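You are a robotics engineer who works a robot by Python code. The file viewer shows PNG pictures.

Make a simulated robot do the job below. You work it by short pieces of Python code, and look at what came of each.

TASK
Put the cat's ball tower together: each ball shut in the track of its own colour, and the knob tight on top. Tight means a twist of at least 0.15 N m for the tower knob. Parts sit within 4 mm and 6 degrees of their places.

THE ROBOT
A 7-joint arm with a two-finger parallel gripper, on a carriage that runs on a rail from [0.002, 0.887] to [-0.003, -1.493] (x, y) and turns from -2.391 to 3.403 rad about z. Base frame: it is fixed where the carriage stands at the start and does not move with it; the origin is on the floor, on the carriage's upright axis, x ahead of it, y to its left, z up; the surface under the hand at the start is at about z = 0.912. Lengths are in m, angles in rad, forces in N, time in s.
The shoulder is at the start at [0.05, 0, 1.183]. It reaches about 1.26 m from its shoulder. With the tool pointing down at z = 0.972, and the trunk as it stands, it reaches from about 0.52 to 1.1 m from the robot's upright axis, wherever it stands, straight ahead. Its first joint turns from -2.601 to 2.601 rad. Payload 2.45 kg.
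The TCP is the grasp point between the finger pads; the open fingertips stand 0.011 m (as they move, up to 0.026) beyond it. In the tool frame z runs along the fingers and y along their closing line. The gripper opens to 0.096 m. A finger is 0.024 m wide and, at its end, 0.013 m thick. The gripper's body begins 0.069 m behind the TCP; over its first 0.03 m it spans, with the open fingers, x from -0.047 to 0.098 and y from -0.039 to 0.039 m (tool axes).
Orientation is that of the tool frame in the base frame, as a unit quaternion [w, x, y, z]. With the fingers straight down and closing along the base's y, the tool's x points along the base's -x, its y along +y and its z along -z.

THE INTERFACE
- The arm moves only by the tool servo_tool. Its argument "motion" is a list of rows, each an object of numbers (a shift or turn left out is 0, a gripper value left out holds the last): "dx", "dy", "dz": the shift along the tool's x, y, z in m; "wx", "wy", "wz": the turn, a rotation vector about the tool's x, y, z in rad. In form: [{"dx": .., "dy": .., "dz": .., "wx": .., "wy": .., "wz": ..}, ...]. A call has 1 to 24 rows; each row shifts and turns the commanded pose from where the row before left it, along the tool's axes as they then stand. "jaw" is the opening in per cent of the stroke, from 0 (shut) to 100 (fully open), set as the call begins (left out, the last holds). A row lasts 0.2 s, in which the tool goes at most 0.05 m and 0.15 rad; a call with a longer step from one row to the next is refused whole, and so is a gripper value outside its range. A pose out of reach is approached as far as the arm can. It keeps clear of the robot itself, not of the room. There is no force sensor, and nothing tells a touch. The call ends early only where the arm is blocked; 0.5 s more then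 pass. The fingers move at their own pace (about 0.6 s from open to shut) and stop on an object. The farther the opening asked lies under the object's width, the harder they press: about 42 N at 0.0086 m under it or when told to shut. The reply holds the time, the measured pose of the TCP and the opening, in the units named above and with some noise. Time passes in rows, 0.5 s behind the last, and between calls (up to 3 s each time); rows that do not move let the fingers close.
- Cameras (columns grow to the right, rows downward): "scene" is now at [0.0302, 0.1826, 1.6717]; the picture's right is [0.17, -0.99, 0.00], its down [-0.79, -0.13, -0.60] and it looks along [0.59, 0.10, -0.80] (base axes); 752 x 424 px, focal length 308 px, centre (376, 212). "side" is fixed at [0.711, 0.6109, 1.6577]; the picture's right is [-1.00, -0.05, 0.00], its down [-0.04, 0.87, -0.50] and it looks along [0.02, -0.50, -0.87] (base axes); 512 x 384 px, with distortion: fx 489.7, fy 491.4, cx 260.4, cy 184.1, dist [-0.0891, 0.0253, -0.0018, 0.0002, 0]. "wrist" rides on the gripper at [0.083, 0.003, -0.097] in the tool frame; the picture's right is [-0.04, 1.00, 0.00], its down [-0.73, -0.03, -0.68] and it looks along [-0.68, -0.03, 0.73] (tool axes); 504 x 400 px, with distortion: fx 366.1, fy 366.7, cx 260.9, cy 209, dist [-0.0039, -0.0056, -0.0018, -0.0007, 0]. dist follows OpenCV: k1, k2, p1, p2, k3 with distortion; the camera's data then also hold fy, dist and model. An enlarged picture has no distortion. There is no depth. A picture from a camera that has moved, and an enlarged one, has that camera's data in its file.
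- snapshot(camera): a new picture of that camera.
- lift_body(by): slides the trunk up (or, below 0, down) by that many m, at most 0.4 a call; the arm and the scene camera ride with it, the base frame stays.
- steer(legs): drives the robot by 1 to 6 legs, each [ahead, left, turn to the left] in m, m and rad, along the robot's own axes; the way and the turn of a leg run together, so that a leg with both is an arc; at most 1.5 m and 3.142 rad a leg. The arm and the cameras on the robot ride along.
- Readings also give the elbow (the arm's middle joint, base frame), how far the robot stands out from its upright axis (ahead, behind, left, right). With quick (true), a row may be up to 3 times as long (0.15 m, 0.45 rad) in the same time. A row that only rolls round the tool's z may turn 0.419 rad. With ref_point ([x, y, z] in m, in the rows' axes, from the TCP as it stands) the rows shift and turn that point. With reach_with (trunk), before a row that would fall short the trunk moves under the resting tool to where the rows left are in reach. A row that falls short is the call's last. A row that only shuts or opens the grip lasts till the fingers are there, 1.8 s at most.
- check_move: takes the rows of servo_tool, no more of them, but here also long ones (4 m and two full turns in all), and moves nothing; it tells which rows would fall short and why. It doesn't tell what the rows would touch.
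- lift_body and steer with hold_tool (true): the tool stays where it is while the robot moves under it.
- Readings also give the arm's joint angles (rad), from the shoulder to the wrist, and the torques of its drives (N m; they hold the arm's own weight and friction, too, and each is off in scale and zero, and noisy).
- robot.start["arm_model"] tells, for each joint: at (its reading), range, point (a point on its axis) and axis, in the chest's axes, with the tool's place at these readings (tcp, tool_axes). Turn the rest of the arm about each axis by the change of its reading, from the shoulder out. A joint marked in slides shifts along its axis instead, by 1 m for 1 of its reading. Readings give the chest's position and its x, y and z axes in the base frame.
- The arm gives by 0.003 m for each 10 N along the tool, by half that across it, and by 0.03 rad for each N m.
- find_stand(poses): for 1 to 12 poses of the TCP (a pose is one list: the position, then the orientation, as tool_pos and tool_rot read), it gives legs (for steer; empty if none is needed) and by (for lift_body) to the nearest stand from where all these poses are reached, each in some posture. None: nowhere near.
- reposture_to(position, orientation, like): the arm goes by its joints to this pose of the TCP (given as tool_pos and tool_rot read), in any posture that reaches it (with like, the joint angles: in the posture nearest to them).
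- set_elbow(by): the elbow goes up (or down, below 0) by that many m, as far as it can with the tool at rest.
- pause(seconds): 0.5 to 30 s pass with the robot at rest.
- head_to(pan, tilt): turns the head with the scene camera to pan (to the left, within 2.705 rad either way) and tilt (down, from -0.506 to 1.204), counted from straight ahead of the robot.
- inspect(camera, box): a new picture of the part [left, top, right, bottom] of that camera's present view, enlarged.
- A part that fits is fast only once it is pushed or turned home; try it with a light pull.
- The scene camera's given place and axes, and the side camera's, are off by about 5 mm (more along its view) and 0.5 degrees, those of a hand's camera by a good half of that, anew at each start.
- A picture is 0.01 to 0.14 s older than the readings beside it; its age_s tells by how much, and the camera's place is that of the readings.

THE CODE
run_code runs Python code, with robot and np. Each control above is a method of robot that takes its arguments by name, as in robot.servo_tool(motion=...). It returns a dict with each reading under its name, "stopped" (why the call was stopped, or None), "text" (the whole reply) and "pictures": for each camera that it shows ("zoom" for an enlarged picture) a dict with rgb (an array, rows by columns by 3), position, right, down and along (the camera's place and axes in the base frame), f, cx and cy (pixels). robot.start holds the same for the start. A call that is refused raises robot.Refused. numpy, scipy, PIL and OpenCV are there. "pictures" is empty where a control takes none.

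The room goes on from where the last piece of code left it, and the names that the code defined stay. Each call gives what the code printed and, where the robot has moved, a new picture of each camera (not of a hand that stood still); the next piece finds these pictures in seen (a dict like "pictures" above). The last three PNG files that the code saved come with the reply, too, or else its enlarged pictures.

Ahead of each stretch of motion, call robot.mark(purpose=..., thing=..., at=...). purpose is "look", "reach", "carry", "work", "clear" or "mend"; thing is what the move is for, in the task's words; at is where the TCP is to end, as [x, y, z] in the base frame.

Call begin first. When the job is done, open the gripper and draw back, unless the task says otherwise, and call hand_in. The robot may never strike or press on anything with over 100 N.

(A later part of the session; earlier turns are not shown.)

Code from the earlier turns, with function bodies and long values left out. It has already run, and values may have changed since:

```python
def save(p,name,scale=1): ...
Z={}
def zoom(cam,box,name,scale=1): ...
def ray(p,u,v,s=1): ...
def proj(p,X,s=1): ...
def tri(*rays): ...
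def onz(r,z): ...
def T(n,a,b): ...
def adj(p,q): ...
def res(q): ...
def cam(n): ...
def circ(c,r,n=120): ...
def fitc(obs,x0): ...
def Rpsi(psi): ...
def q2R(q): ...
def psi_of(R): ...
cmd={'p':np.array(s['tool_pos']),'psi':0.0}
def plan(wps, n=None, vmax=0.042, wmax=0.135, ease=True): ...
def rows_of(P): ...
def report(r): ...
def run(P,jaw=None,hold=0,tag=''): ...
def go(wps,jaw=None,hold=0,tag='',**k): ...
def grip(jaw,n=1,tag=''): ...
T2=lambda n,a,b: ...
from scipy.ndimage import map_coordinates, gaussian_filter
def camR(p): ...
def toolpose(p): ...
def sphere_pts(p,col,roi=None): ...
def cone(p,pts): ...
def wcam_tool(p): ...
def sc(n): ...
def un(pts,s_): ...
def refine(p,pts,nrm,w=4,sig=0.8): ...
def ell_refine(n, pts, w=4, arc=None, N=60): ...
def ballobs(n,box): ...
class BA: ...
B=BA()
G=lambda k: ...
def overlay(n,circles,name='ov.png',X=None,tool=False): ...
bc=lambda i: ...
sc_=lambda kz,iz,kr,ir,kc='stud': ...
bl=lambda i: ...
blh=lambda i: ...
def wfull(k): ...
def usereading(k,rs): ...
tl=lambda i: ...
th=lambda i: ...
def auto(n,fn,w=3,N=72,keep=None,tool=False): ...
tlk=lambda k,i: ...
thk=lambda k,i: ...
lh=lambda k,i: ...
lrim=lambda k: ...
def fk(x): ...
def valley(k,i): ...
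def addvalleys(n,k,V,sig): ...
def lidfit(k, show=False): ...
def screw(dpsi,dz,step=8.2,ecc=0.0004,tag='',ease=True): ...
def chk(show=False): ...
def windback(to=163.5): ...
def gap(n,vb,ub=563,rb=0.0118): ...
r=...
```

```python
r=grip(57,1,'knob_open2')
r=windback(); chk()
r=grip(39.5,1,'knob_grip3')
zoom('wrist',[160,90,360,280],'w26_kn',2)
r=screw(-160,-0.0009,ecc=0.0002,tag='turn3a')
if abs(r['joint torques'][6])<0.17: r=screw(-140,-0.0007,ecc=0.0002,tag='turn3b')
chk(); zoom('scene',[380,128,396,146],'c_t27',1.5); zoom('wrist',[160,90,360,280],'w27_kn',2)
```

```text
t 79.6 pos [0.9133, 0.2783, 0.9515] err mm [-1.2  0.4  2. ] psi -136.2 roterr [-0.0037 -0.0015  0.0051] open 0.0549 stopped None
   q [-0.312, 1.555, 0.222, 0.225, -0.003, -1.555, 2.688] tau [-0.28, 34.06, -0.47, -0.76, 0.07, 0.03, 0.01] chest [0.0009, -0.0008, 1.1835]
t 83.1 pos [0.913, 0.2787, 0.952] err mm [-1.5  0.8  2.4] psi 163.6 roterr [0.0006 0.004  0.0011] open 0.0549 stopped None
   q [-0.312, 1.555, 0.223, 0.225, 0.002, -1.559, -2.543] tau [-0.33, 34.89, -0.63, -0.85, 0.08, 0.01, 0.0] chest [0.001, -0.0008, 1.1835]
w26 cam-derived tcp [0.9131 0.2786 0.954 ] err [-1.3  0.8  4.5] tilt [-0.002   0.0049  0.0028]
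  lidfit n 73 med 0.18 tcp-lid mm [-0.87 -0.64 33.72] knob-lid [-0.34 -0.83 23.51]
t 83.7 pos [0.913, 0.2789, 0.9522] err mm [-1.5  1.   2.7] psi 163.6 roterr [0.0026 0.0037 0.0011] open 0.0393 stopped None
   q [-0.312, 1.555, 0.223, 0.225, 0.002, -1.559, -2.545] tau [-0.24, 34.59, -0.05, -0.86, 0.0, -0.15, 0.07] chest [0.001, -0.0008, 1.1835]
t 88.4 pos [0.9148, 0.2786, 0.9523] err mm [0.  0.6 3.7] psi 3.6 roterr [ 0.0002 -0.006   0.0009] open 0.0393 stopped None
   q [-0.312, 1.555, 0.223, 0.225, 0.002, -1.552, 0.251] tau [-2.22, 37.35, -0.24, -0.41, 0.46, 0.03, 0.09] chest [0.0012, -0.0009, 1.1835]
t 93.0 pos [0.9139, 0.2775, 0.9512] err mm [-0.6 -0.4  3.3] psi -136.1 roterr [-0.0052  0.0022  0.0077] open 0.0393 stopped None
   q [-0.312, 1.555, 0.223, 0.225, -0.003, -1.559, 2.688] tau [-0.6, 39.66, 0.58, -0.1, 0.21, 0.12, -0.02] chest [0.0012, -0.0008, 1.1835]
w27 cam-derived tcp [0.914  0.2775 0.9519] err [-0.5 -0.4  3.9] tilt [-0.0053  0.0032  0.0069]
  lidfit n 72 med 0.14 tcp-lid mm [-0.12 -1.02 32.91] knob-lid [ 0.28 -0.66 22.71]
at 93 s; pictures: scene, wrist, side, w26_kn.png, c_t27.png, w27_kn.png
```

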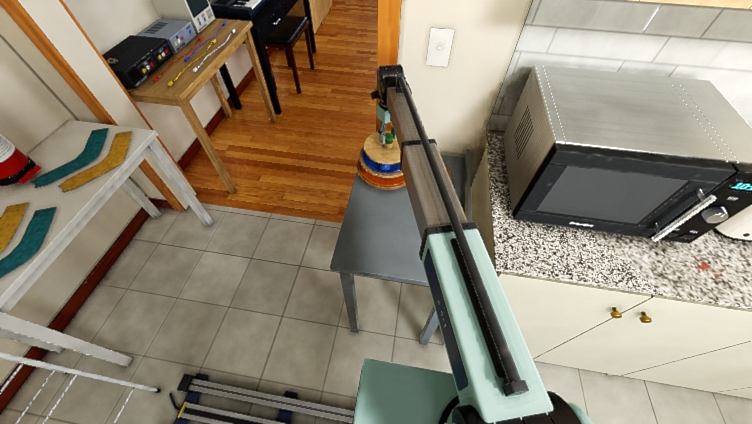

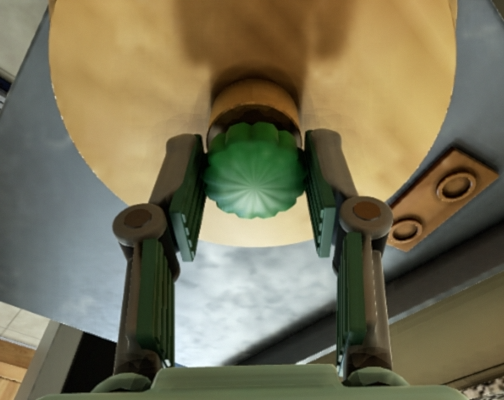

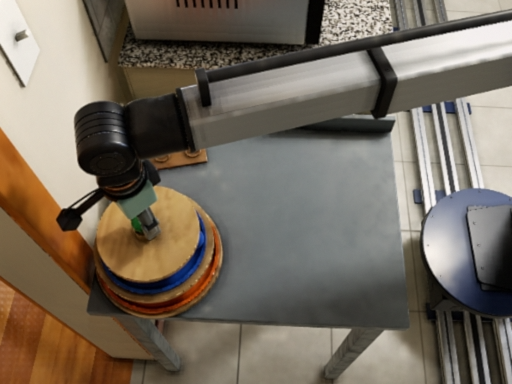

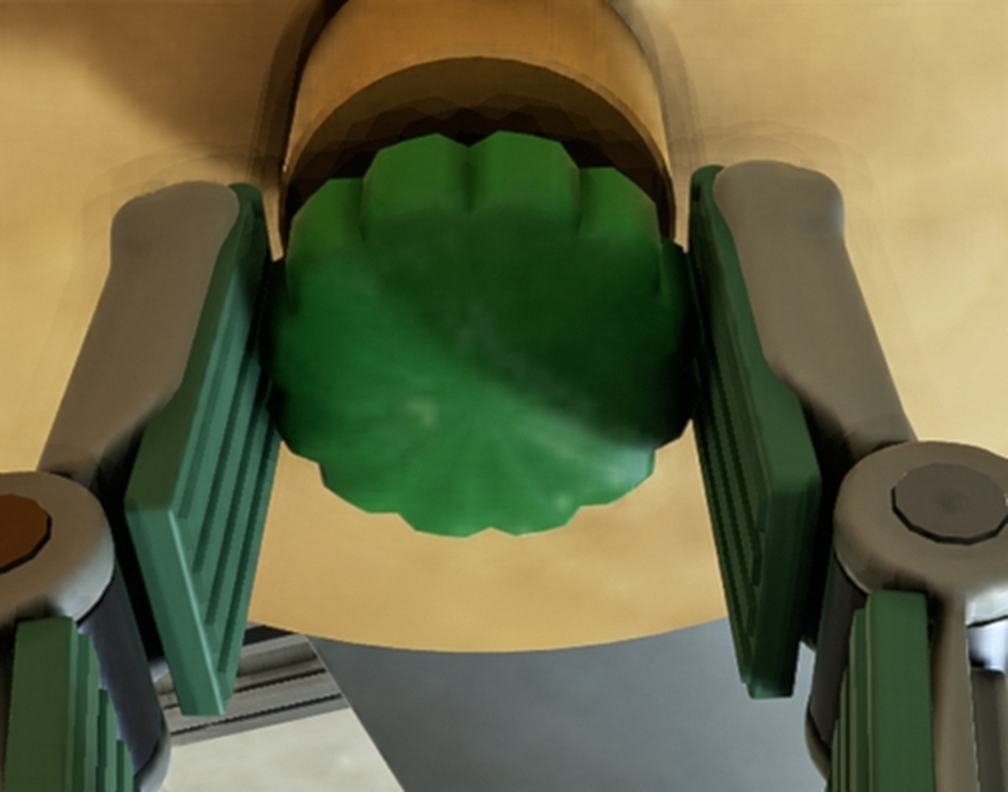

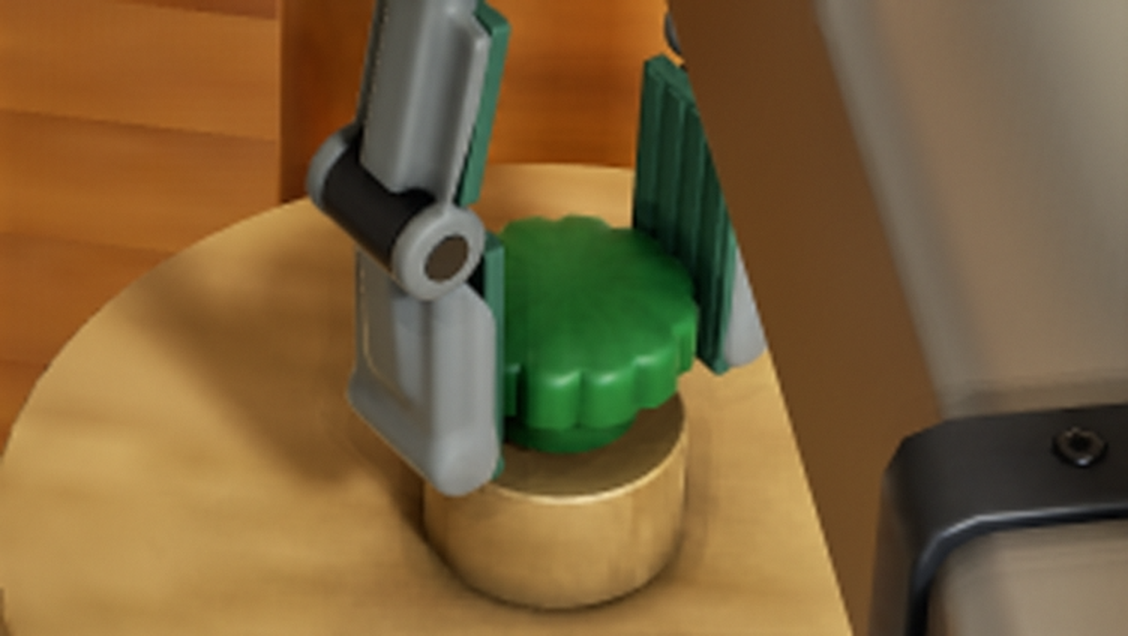

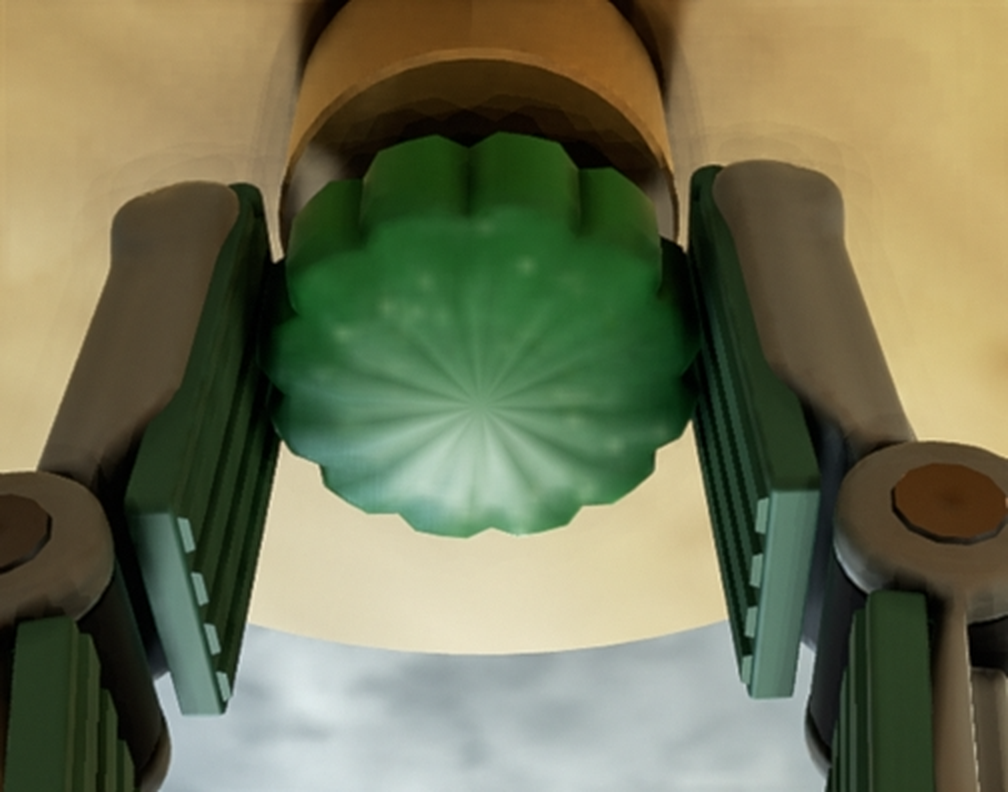

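```python
def screw2(dpsi,dz,step=8.2,tag='',ease=True,q=0.0003):
    n=int(np.ceil(abs(dpsi)/step))+(1 if ease and abs(dpsi)>40 else 0); w=np.ones(n)
    if ease and abs(dpsi)>40: w[0]=.55;w[-1]=.45
    u=np.cumsum(w)/w.sum()
    return run(np.array([(cmd['p'][0],cmd['p'][1],cmd['p'][2]+np.sign(dz)*q*np.ceil(abs(dz)*t/q-1e-6),cmd['psi']+dpsi*t) for t in u]),tag=tag)
r=run(np.array([(cmd['p'][0]+0.0003,cmd['p'][1]+0.0003,cmd['p'][2]-0.0008,cmd['psi'])]),jaw=57,hold=1,tag='knob_open3')
assert r['opening']>0.052
r=windback(); chk()
r=grip(39.5,1,'knob_grip4')
r=screw2(-160,-0.0006,tag='turn4a')
if abs(r['joint torques'][6])<0.17: r=screw2(-140,-0.0006,tag='turn4b')
chk(); zoom('scene',[380,128,396,146],'c_t29',1.5); zoom('wrist',[160,90,360,280],'w29_kn',2); zoom('side',[85,175,235,323],'s_t29',2)
```

```text
t 94.7 pos [0.9134, 0.2778, 0.9528] err mm [-1.4 -0.4  5.7] psi -136.1 roterr [-0.0022 -0.0052  0.007 ] open 0.0549 stopped None
   q [-0.312, 1.555, 0.223, 0.223, -0.005, -1.552, 2.69] tau [-0.21, 34.32, -0.3, -0.66, 0.08, 0.1, 0.02] chest [0.001, -0.0008, 1.1835]
t 98.1 pos [0.9136, 0.279, 0.951] err mm [-1.2  0.8  3.9] psi 163.7 roterr [0.0003 0.002  0.0031] open 0.0549 stopped None
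   q [-0.312, 1.555, 0.223, 0.225, 0.0, -1.557, -2.543] tau [-0.39, 34.1, -0.16, -0.67, 0.05, -0.05, -0.03] chest [0.001, -0.0008, 1.1835]
w28 cam-derived tcp [0.9132 0.2783 0.9519] err [-1.5  0.1  4.7] tilt [-0.0025  0.0016 -0.0007]
  lidfit n 72 med 0.14 tcp-lid mm [-0.85  0.03 33.3 ] knob-lid [-0.29 -0.16 23.1 ]
t 98.6 pos [0.9136, 0.2787, 0.9511] err mm [-1.2  0.5  4. ] psi 163.7 roterr [-0.0017  0.0023  0.0031] open 0.0397 stopped None
   q [-0.312, 1.555, 0.223, 0.225, 0.0, -1.557, -2.543] tau [-0.74, 34.73, 0.38, -0.23, 0.14, 0.04, 0.06] chest [0.0009, -0.0009, 1.1835]
t 103.2 pos [0.9134, 0.2794, 0.9518] err mm [-1.4  1.2  5.3] psi 3.9 roterr [ 0.0022 -0.0059  0.007 ] open 0.0397 stopped None
   q [-0.312, 1.555, 0.223, 0.223, 0.0, -1.548, 0.246] tau [-0.84, 33.38, -3.22, -3.14, 0.2, -0.61, 0.09] chest [0.0012, -0.0008, 1.1835]
t 107.6 pos [0.9129, 0.2793, 0.9513] err mm [-1.9  1.1  5.4] psi -136.3 roterr [-0.0026  0.0011  0.0033] open 0.0397 stopped None
   q [-0.312, 1.553, 0.223, 0.225, -0.003, -1.557, 2.691] tau [-2.98, 37.08, 0.43, -0.02, 0.44, 0.09, 0.08] chest [0.0012, -0.001, 1.1834]
w29 cam-derived tcp [0.9135 0.279  0.9519] err [-1.2  0.8  5.9] tilt [-0.0054  0.0013  0.0022]
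  lidfit n 73 med 0.14 tcp-lid mm [-0.1  -0.77 32.32] knob-lid [ 0.32 -0.41 22.12]
at 108 s; pictures: scene, wrist, side, c_t29.png, w29_kn.png, s_t29.png
```

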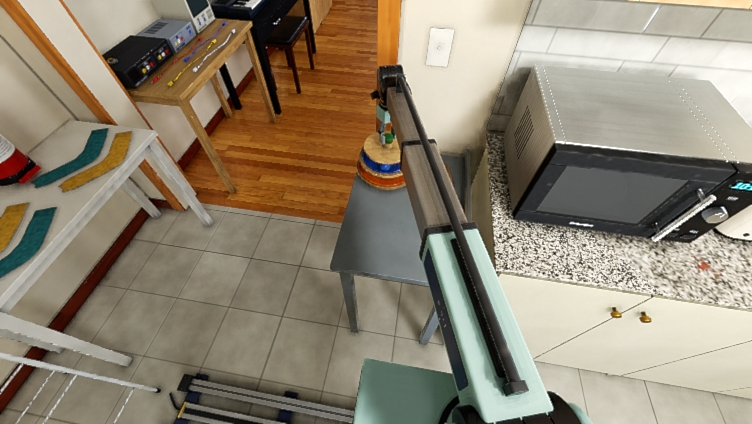

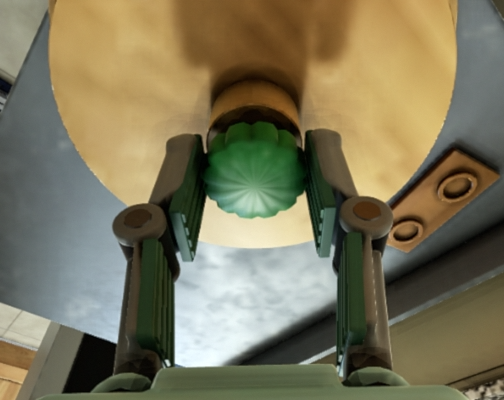

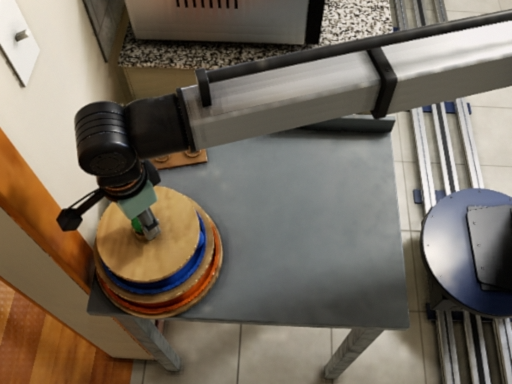

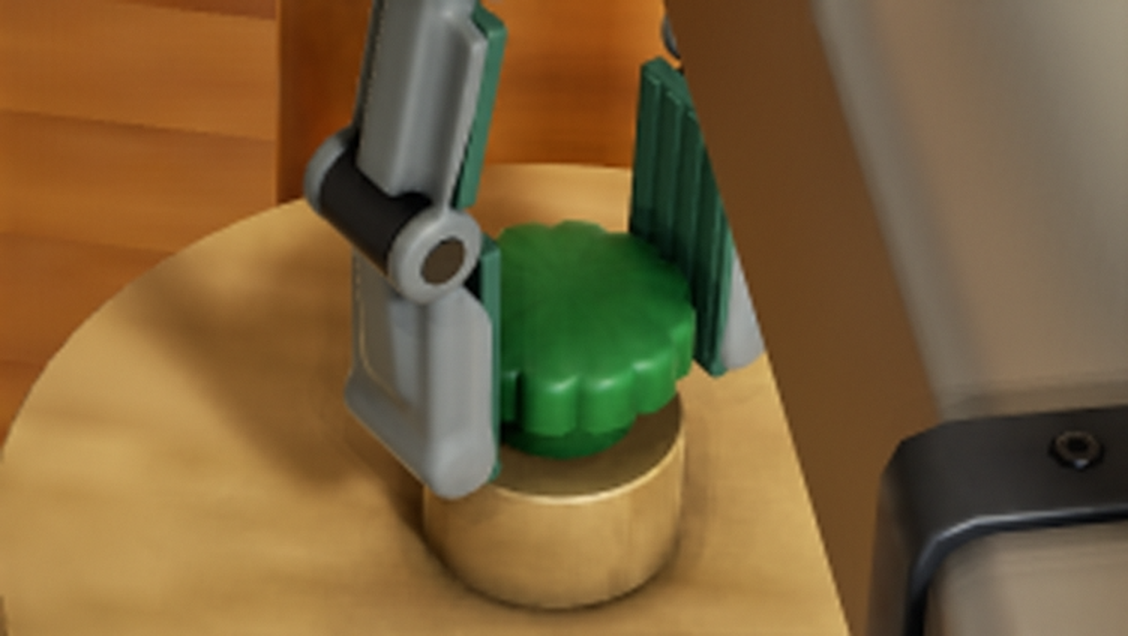

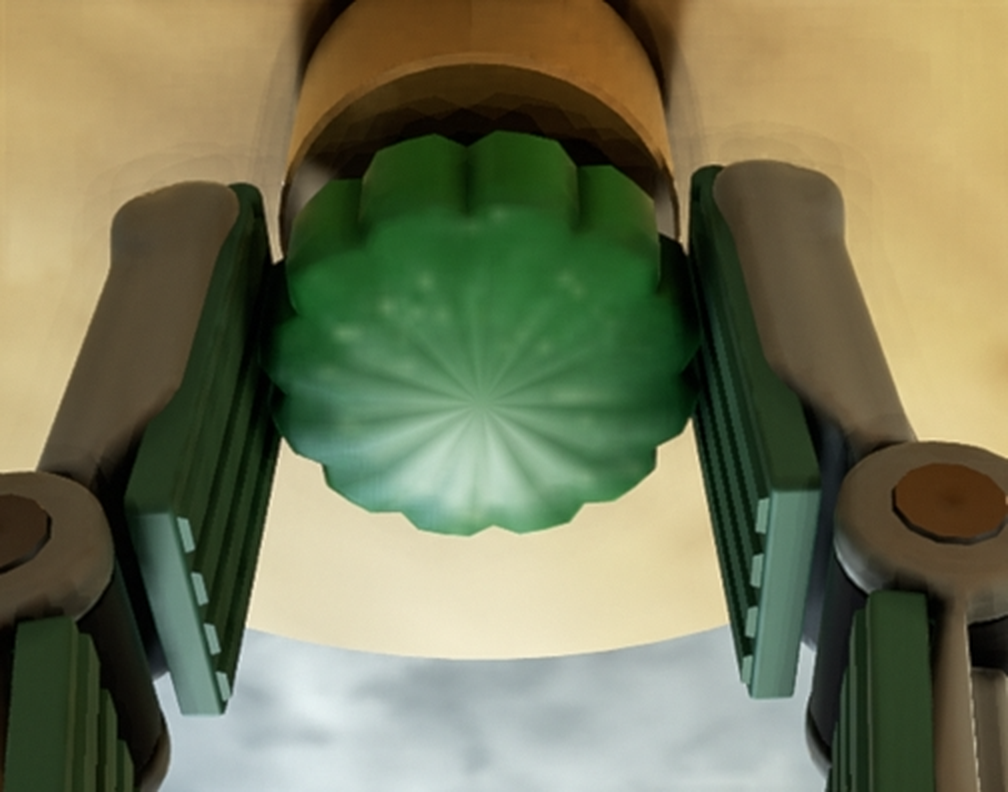

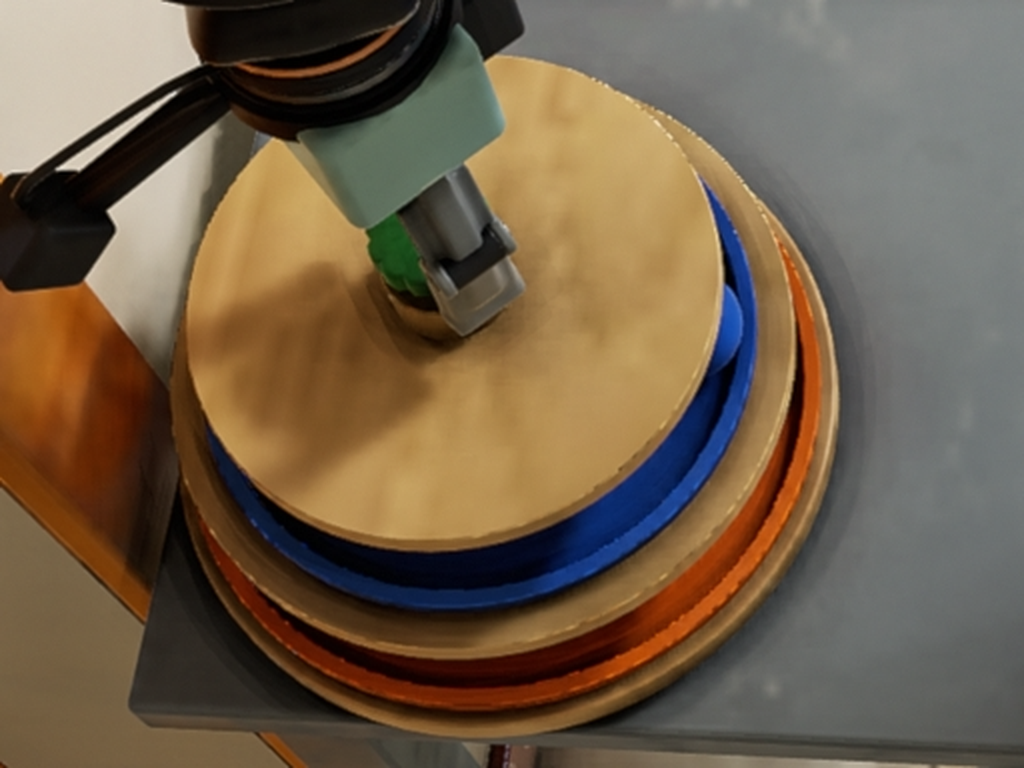

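```python
r=run(np.array([(cmd['p'][0]+0.0003,cmd['p'][1]-0.0003,cmd['p'][2]-0.0012,cmd['psi'])]),jaw=57,hold=1,tag='knob_open4')
assert r['opening']>0.052
r=windback(); d_=chk()
assert d_[2]>0.0295
r=grip(39.5,1,'knob_grip5')
r=screw2(-150,-0.002,q=0.001,tag='turn5a')
while r['joint torques'][6]<0.19 and cmd['psi']>-130:
    dz=-0.001 if r['joint torques'][1]>33 else 0.0
    r=screw2(-50,dz,q=0.001,ease=False,tag='turn5b')
chk(); zoom('scene',[380,128,396,146],'c_t31',1.5); zoom('wrist',[160,90,360,280],'w31_kn',2); zoom('side',[85,175,235,323],'s_t31',2)
```

```text
t 108.3 pos [0.9129, 0.2798, 0.9514] err mm [-2.2  1.9  6.7] psi -136.3 roterr [-0.0026  0.0011  0.0033] open 0.0548 stopped None
   q [-0.312, 1.553, 0.223, 0.225, -0.002, -1.557, 2.693] tau [-0.01, 34.77, -0.71, -0.93, 0.11, 0.0, -0.01] chest [0.001, -0.0008, 1.1835]
t 111.8 pos [0.9143, 0.2785, 0.9507] err mm [-0.8  0.6  6. ] psi 163.7 roterr [-0.0017  0.0023  0.0031] open 0.0548 stopped None
   q [-0.312, 1.552, 0.223, 0.225, -0.002, -1.555, -2.545] tau [-0.26, 34.57, -0.53, -0.97, 0.08, 0.02, -0.04] chest [0.001, -0.0008, 1.1835]
w30 cam-derived tcp [0.9144 0.2779 0.9491] err [-0.6  0.1  4.3] tilt [-0.0059  0.0039  0.0033]
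  lidfit n 70 med 0.15 tcp-lid mm [-0.17 -0.35 31.17] knob-lid [ 0.36 -0.58 20.97]
t 112.6 pos [0.9143, 0.2786, 0.9508] err mm [-0.8  0.7  6.1] psi 163.7 roterr [-0.0017  0.0023  0.0031] open 0.0398 stopped None
   q [-0.312, 1.552, 0.223, 0.225, 0.0, -1.555, -2.546] tau [-0.04, 34.3, -0.88, -1.23, 0.01, -0.08, 0.03] chest [0.001, -0.0008, 1.1835]
t 117.1 pos [0.9136, 0.2803, 0.9497] err mm [-1.5  2.4  7. ] psi 13.4 roterr [ 0.0007 -0.006  -0.0011] open 0.0398 stopped None
   q [-0.312, 1.552, 0.223, 0.223, 0.0, -1.546, 0.077] tau [-0.16, 29.81, -1.0, -1.43, 0.11, -0.1, 0.06] chest [0.0006, -0.0009, 1.1835]
t 119.0 pos [0.9137, 0.2805, 0.9494] err mm [-1.4  2.6  6.7] psi -36.1 roterr [0.     0.     0.0068] open 0.0398 stopped None
   q [-0.312, 1.552, 0.223, 0.225, 0.0, -1.552, 0.944] tau [0.14, 32.89, 2.32, 1.41, 0.04, 0.47, 0.08] chest [0.0006, -0.0009, 1.1835]
t 120.8 pos [0.9144, 0.2762, 0.9482] err mm [-0.7 -1.7  5.5] psi -86.0 roterr [0.0027 0.0057 0.0096] open 0.0389 stopped None
   q [-0.309, 1.55, 0.225, 0.225, 0.002, -1.555, 1.81] tau [0.39, 33.18, 2.27, 1.39, 0.04, 0.63, 0.08] chest [0.0006, -0.0009, 1.1835]
t 122.6 pos [0.9142, 0.2797, 0.9458] err mm [-0.9  1.8  4.1] psi -136.0 roterr [0.0019 0.0007 0.0096] open 0.0389 stopped None
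   q [-0.312, 1.55, 0.223, 0.225, 0.002, -1.548, 2.684] tau [-0.12, 35.2, -0.57, -1.03, 0.06, 0.11, 0.13] chest [0.001, -0.0008, 1.1835]
w31 cam-derived tcp [0.9149 0.2771 0.9463] err [-0.2 -0.8  4.6] tilt [ 0.0003 -0.0041  0.01  ]
  lidfit n 69 med 0.13 tcp-lid mm [ 0.02 -0.54 28.28] knob-lid [ 0.49 -0.12 18.08]
at 123 s; pictures: scene, wrist, side, c_t31.png, w31_kn.png, s_t31.png
```

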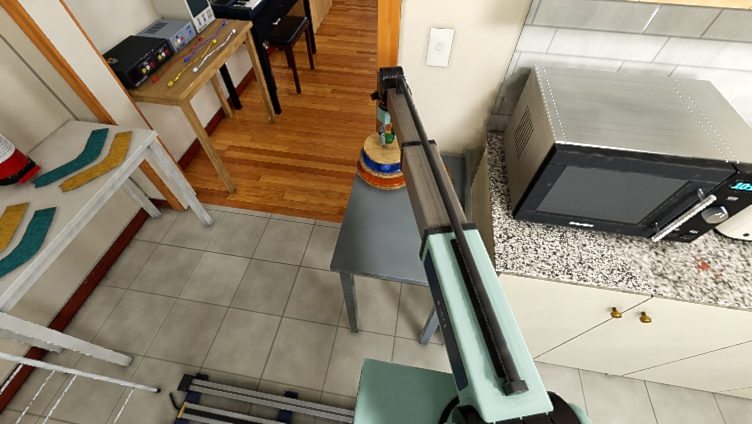

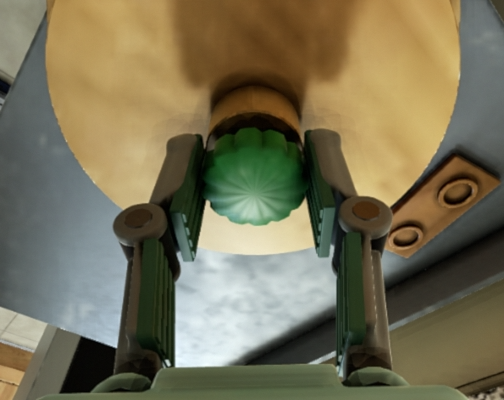

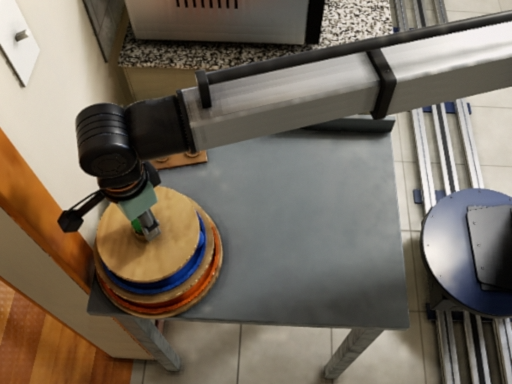

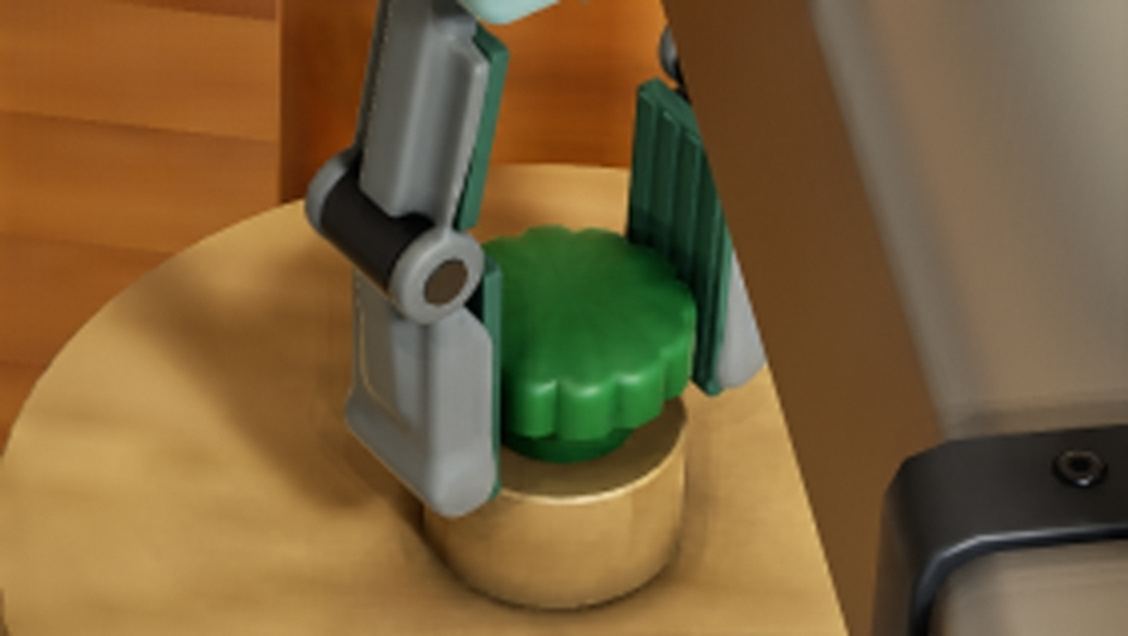

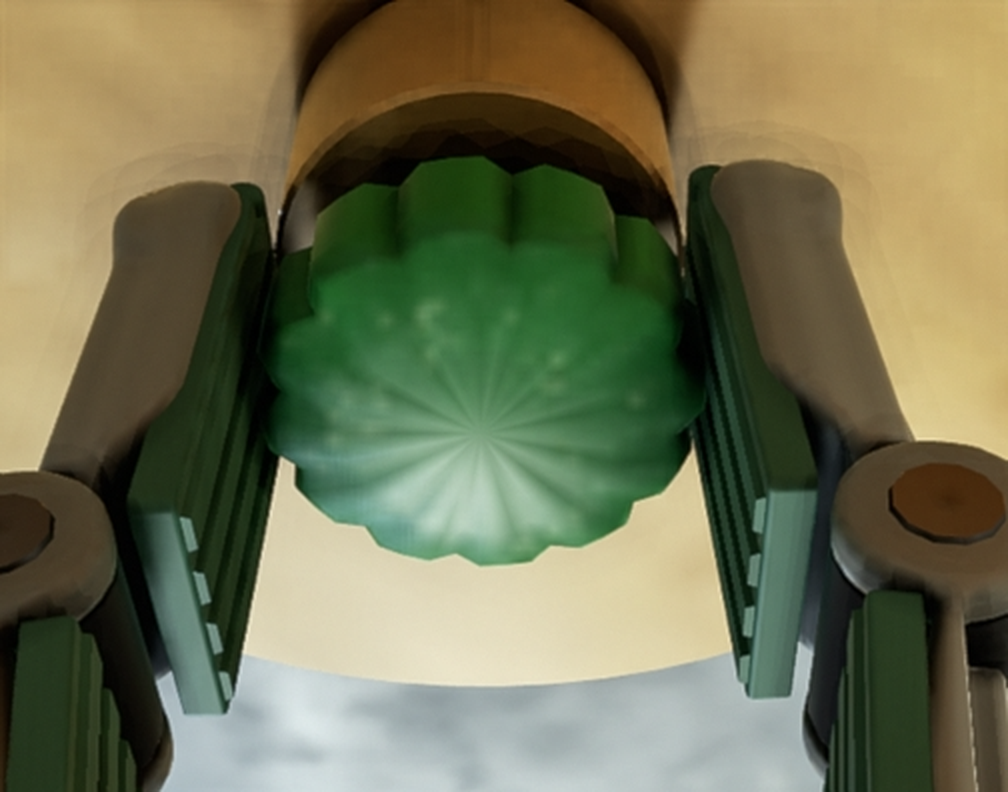

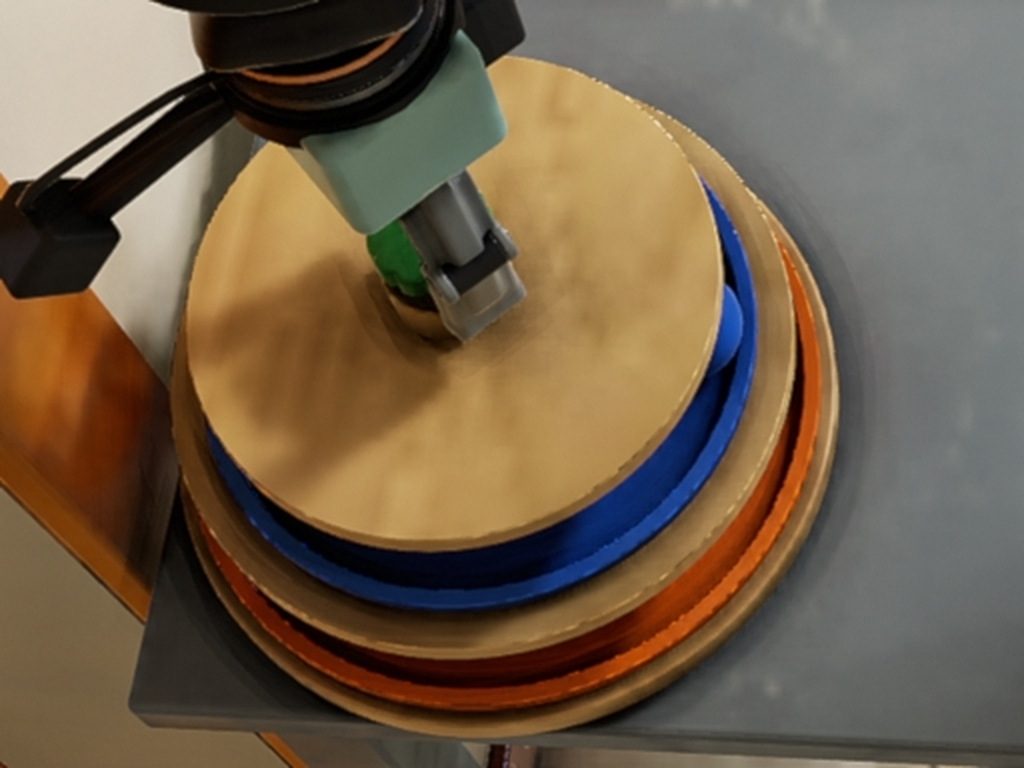

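```python
def taus(n=3):
    T=np.array([robot.pause(seconds=0.5)['joint torques'] for _ in range(n)]); print('   tau7',T[:,6],'mean %.3f'%T[:,6].mean(),'tau2 %.1f'%T[:,1].mean()); return T[:,6].mean()
print(r.get("joints allow a turn about the tool's z of"))
r=grip(0,1,'knob_firm')
zoom('wrist',[160,90,360,280],'w31_kn2',2)
r=screw2(-4,-0.001,q=0.001,ease=False,tag='tight1')
if r['joint torques'][6]<0.36: r=screw2(-4,0,q=0.001,ease=False,tag='tight2')
t7=taus(2)
zoom('wrist',[160,90,360,280],'w32_kn',2); zoom('side',[85,175,235,323],'s_t32',2)
```

```text
[0.175, -5.585]
t 123.1 pos [0.9142, 0.2797, 0.9459] err mm [-0.9  1.8  4.2] psi -136.1 roterr [0.0019 0.0007 0.0077] open 0.0389 stopped None
   q [-0.312, 1.55, 0.223, 0.225, 0.002, -1.548, 2.686] tau [0.09, 34.67, -0.65, -1.15, 0.13, 0.03, -0.07] chest [0.001, -0.0008, 1.1835]
t 123.7 pos [0.9143, 0.2797, 0.9459] err mm [-0.8  1.8  5.2] psi -139.5 roterr [ 0.0007 -0.0019  0.0174] open 0.0389 stopped None
   q [-0.312, 1.548, 0.223, 0.225, 0.002, -1.548, 2.745] tau [-0.47, 32.14, -0.61, -1.38, 0.0, -0.01, 0.3] chest [0.0008, -0.0009, 1.1835]
t 124.4 pos [0.9143, 0.2797, 0.9459] err mm [-0.8  1.8  5.2] psi -143.6 roterr [ 0.0006 -0.0019  0.0151] open 0.0389 stopped None
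   q [-0.312, 1.548, 0.223, 0.225, 0.002, -1.548, 2.819] tau [0.31, 31.99, -1.5, -1.52, 0.29, -0.11, 0.44] chest [0.0008, -0.0009, 1.1835]
   tau7 [0.38 0.21] mean 0.295 tau2 31.8
at 125 s; pictures: scene, wrist, side, w31_kn2.png, w32_kn.png, s_t32.png
```

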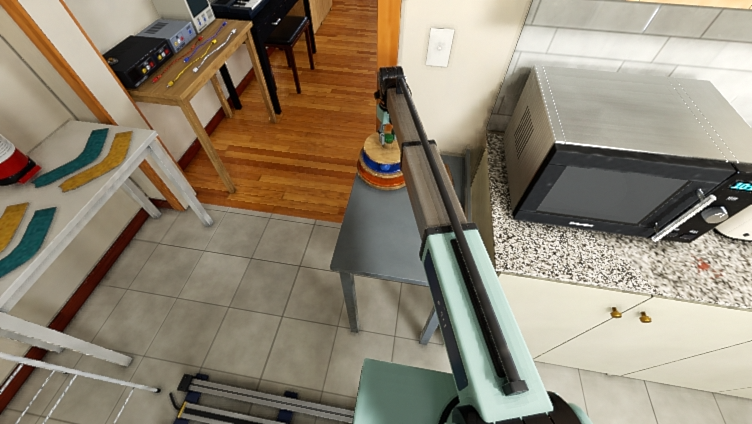

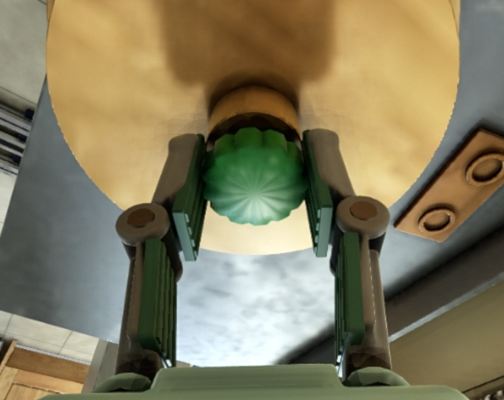

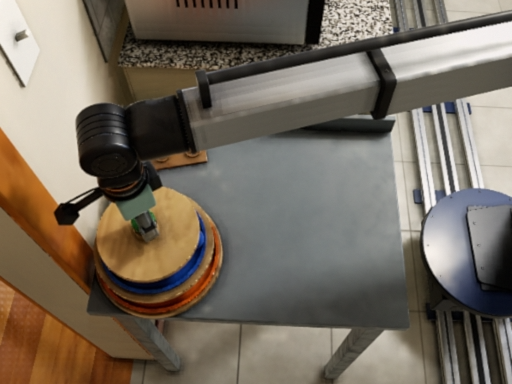

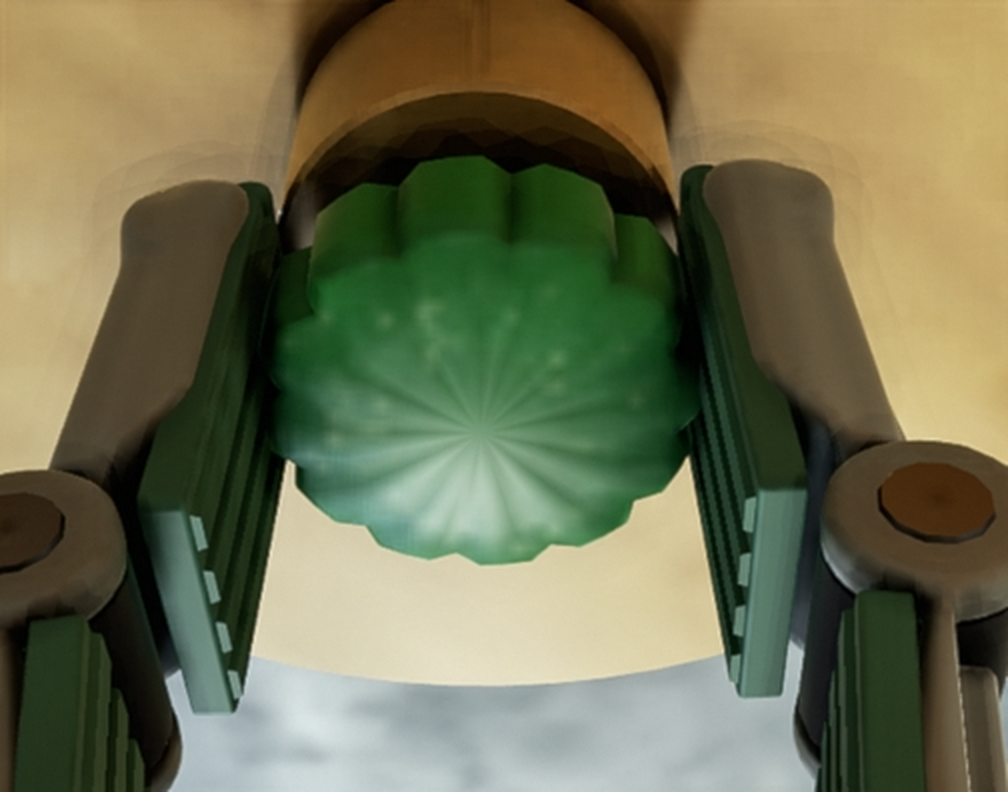

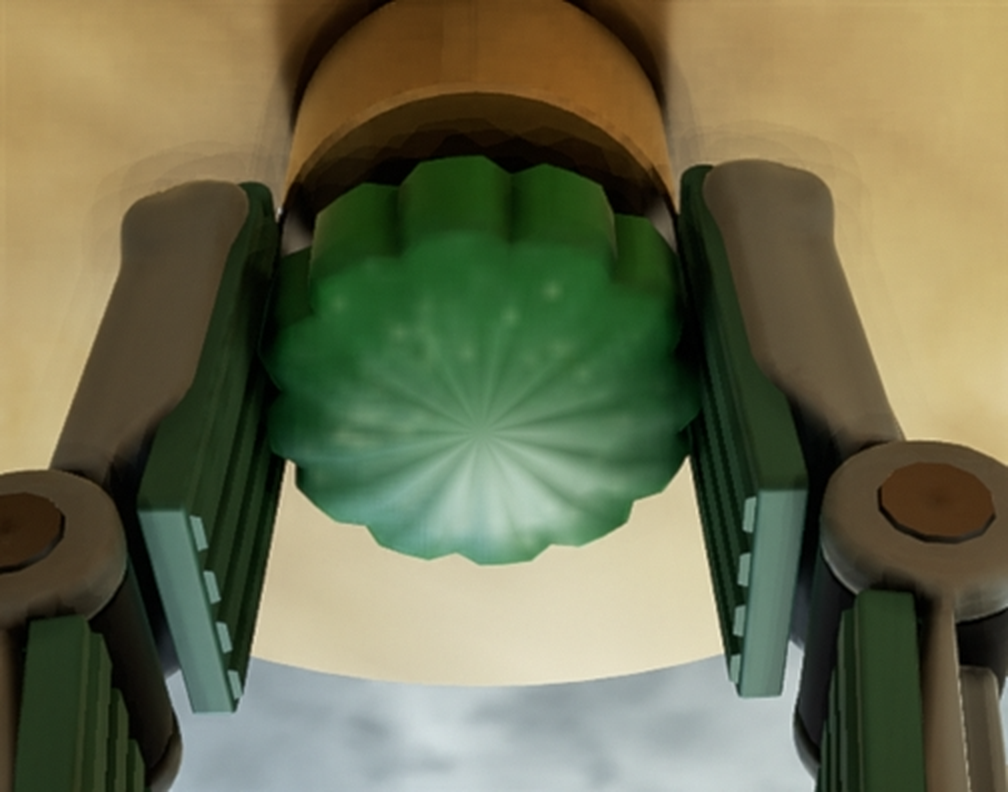

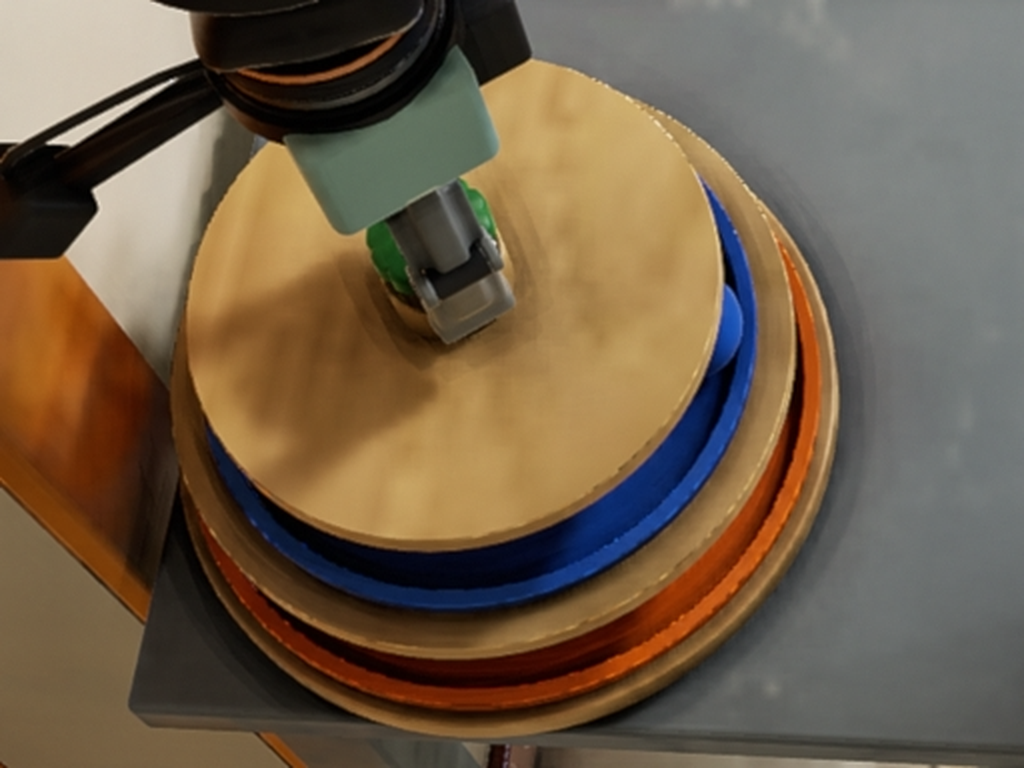

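```python
d_=chk()
wt=B.wt('w32_kn',B.par)
for uv in ((268,187),(684,169)):
    o_,dd=ray(wt,*uv,2); print('pad tip (tool)',o_+dd*(0.0118-o_[0])/dd[0])
def polar(n):
    cm=B.cam(n); c=B.par['l16']-[0,0,B.par['ld'][2]]; th=np.radians(np.arange(20,200,.25)); rr=np.linspace(.05,.082,40)
    X=np.stack([c[0]+rr[:,None]*np.cos(th),c[1]+rr[:,None]*np.sin(th),np.full((40,len(th)),c[2])],-1).reshape(-1,3); uv=proj(cm,X)
    g=np.log(np.asarray(Z[n]['rgb']).astype(float).mean(2)); g=gaussian_filter(g,1)-gaussian_filter(g,5)
    return map_coordinates(g,[uv[:,1],uv[:,0]],order=1).reshape(40,-1)
a=polar('s_t16')
for n in ('s_t22','s_t31','s_t32'):
    b=polar(n); sh=np.arange(-60,61); cc=[np.corrcoef(a[:,240:-80].ravel(),b[:,240+k:b.shape[1]-80+k].ravel())[0,1] for k in sh]; print(n,'lid turn deg',sh[np.argmax(cc)]*.25,round(max(cc),2))
zoom('scene',[380,130,396,148],'c_t33',1.5)
```

```text
w32 cam-derived tcp [0.9146 0.2786 0.9471] err [-0.5  0.7  6.4] tilt [-0.0001 -0.0027  0.0096]
  lidfit n 70 med 0.15 tcp-lid mm [ 0.17 -0.7  28.31] knob-lid [ 0.69 -0.34 18.11]
pad tip (tool) [ 0.0118 -0.0192  0.0262]
pad tip (tool) [0.0118 0.0191 0.0267]
code54:8: RuntimeWarning: divide by zero encountered in log
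  g=np.log(np.asarray(Z[n]['rgb']).astype(float).mean(2)); g=gaussian_filter(g,1)-gaussian_filter(g,5)
code54:8: RuntimeWarning: invalid value encountered in subtract
  g=np.log(np.asarray(Z[n]['rgb']).astype(float).mean(2)); g=gaussian_filter(g,1)-gaussian_filter(g,5)
s_t22 lid turn deg 0.0 0.94
s_t31 lid turn deg 0.25 0.83
s_t32 lid turn deg 0.0 0.84
at 125 s; pictures: c_t33.png
```

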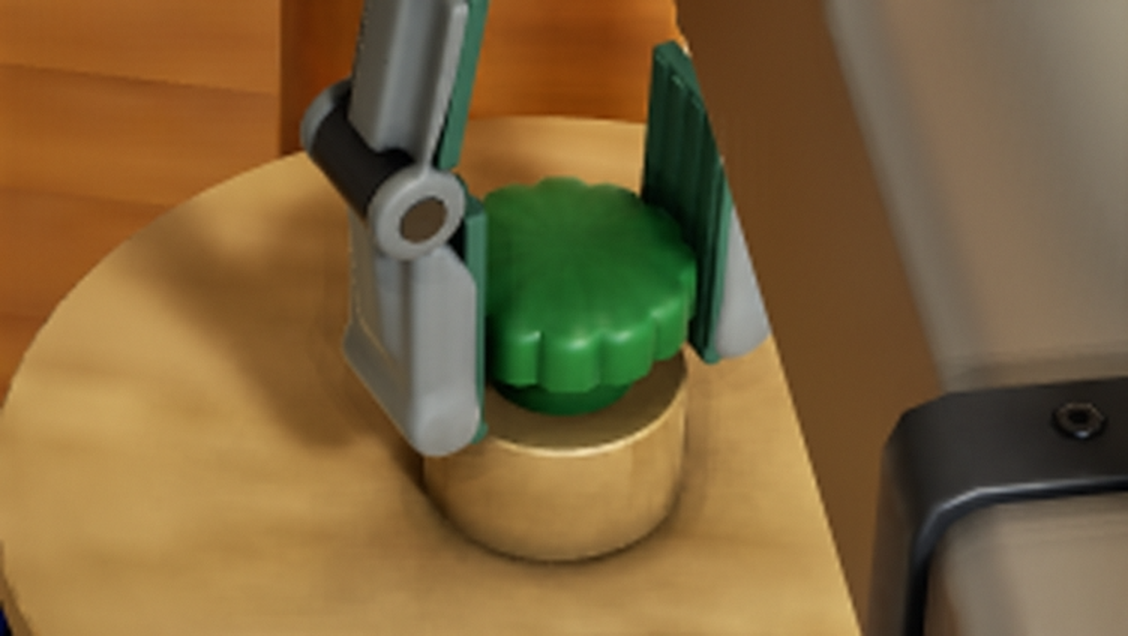

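```python
robot.mark(purpose='clear',thing='tower knob',at=[0.78,0.19,1.08])
r=grip(62,1,'knob_release')
p0=cmd['p'].copy()
r=go([(p0[0]-0.002,p0[1],p0[2]+0.04,cmd['psi']),(0.87,0.25,1.04,cmd['psi']+6),(0.78,0.19,1.075,cmd['psi']+20)],jaw=100,vmax=0.035,tag='retreat')
zoom('side',[85,175,235,323],'s_end',2); zoom('scene',[350,125,425,195],'c_end',1.5); zoom('scene',[380,130,396,148],'c_end2',1.5)
```

```text
t 125.9 pos [0.9132, 0.2781, 0.9452] err mm [-1.9  0.2  4.5] psi -144.3 roterr [ 0.0006 -0.0019  0.0043] open 0.0595 stopped None
   q [-0.312, 1.548, 0.223, 0.225, 0.0, -1.546, 2.831] tau [-0.24, 34.45, -0.54, -1.19, 0.06, -0.07, -0.01] chest [0.0009, -0.0008, 1.1834]
t 128.4 pos [0.7793, 0.1906, 1.0797] err mm [-0.7  0.6  4.7] psi -124.2 roterr [ 0.0027 -0.0008  0.0051] open 0.096 stopped None
   q [-0.257, 1.719, 0.15, 0.152, 0.003, -1.719, 2.423] tau [-0.52, 28.98, 5.97, 3.12, 0.15, -0.11, 0.08] chest [0.0009, -0.0008, 1.1835]
at 128 s; pictures: scene, wrist, side, s_end.png, c_end.png, c_end2.png
```

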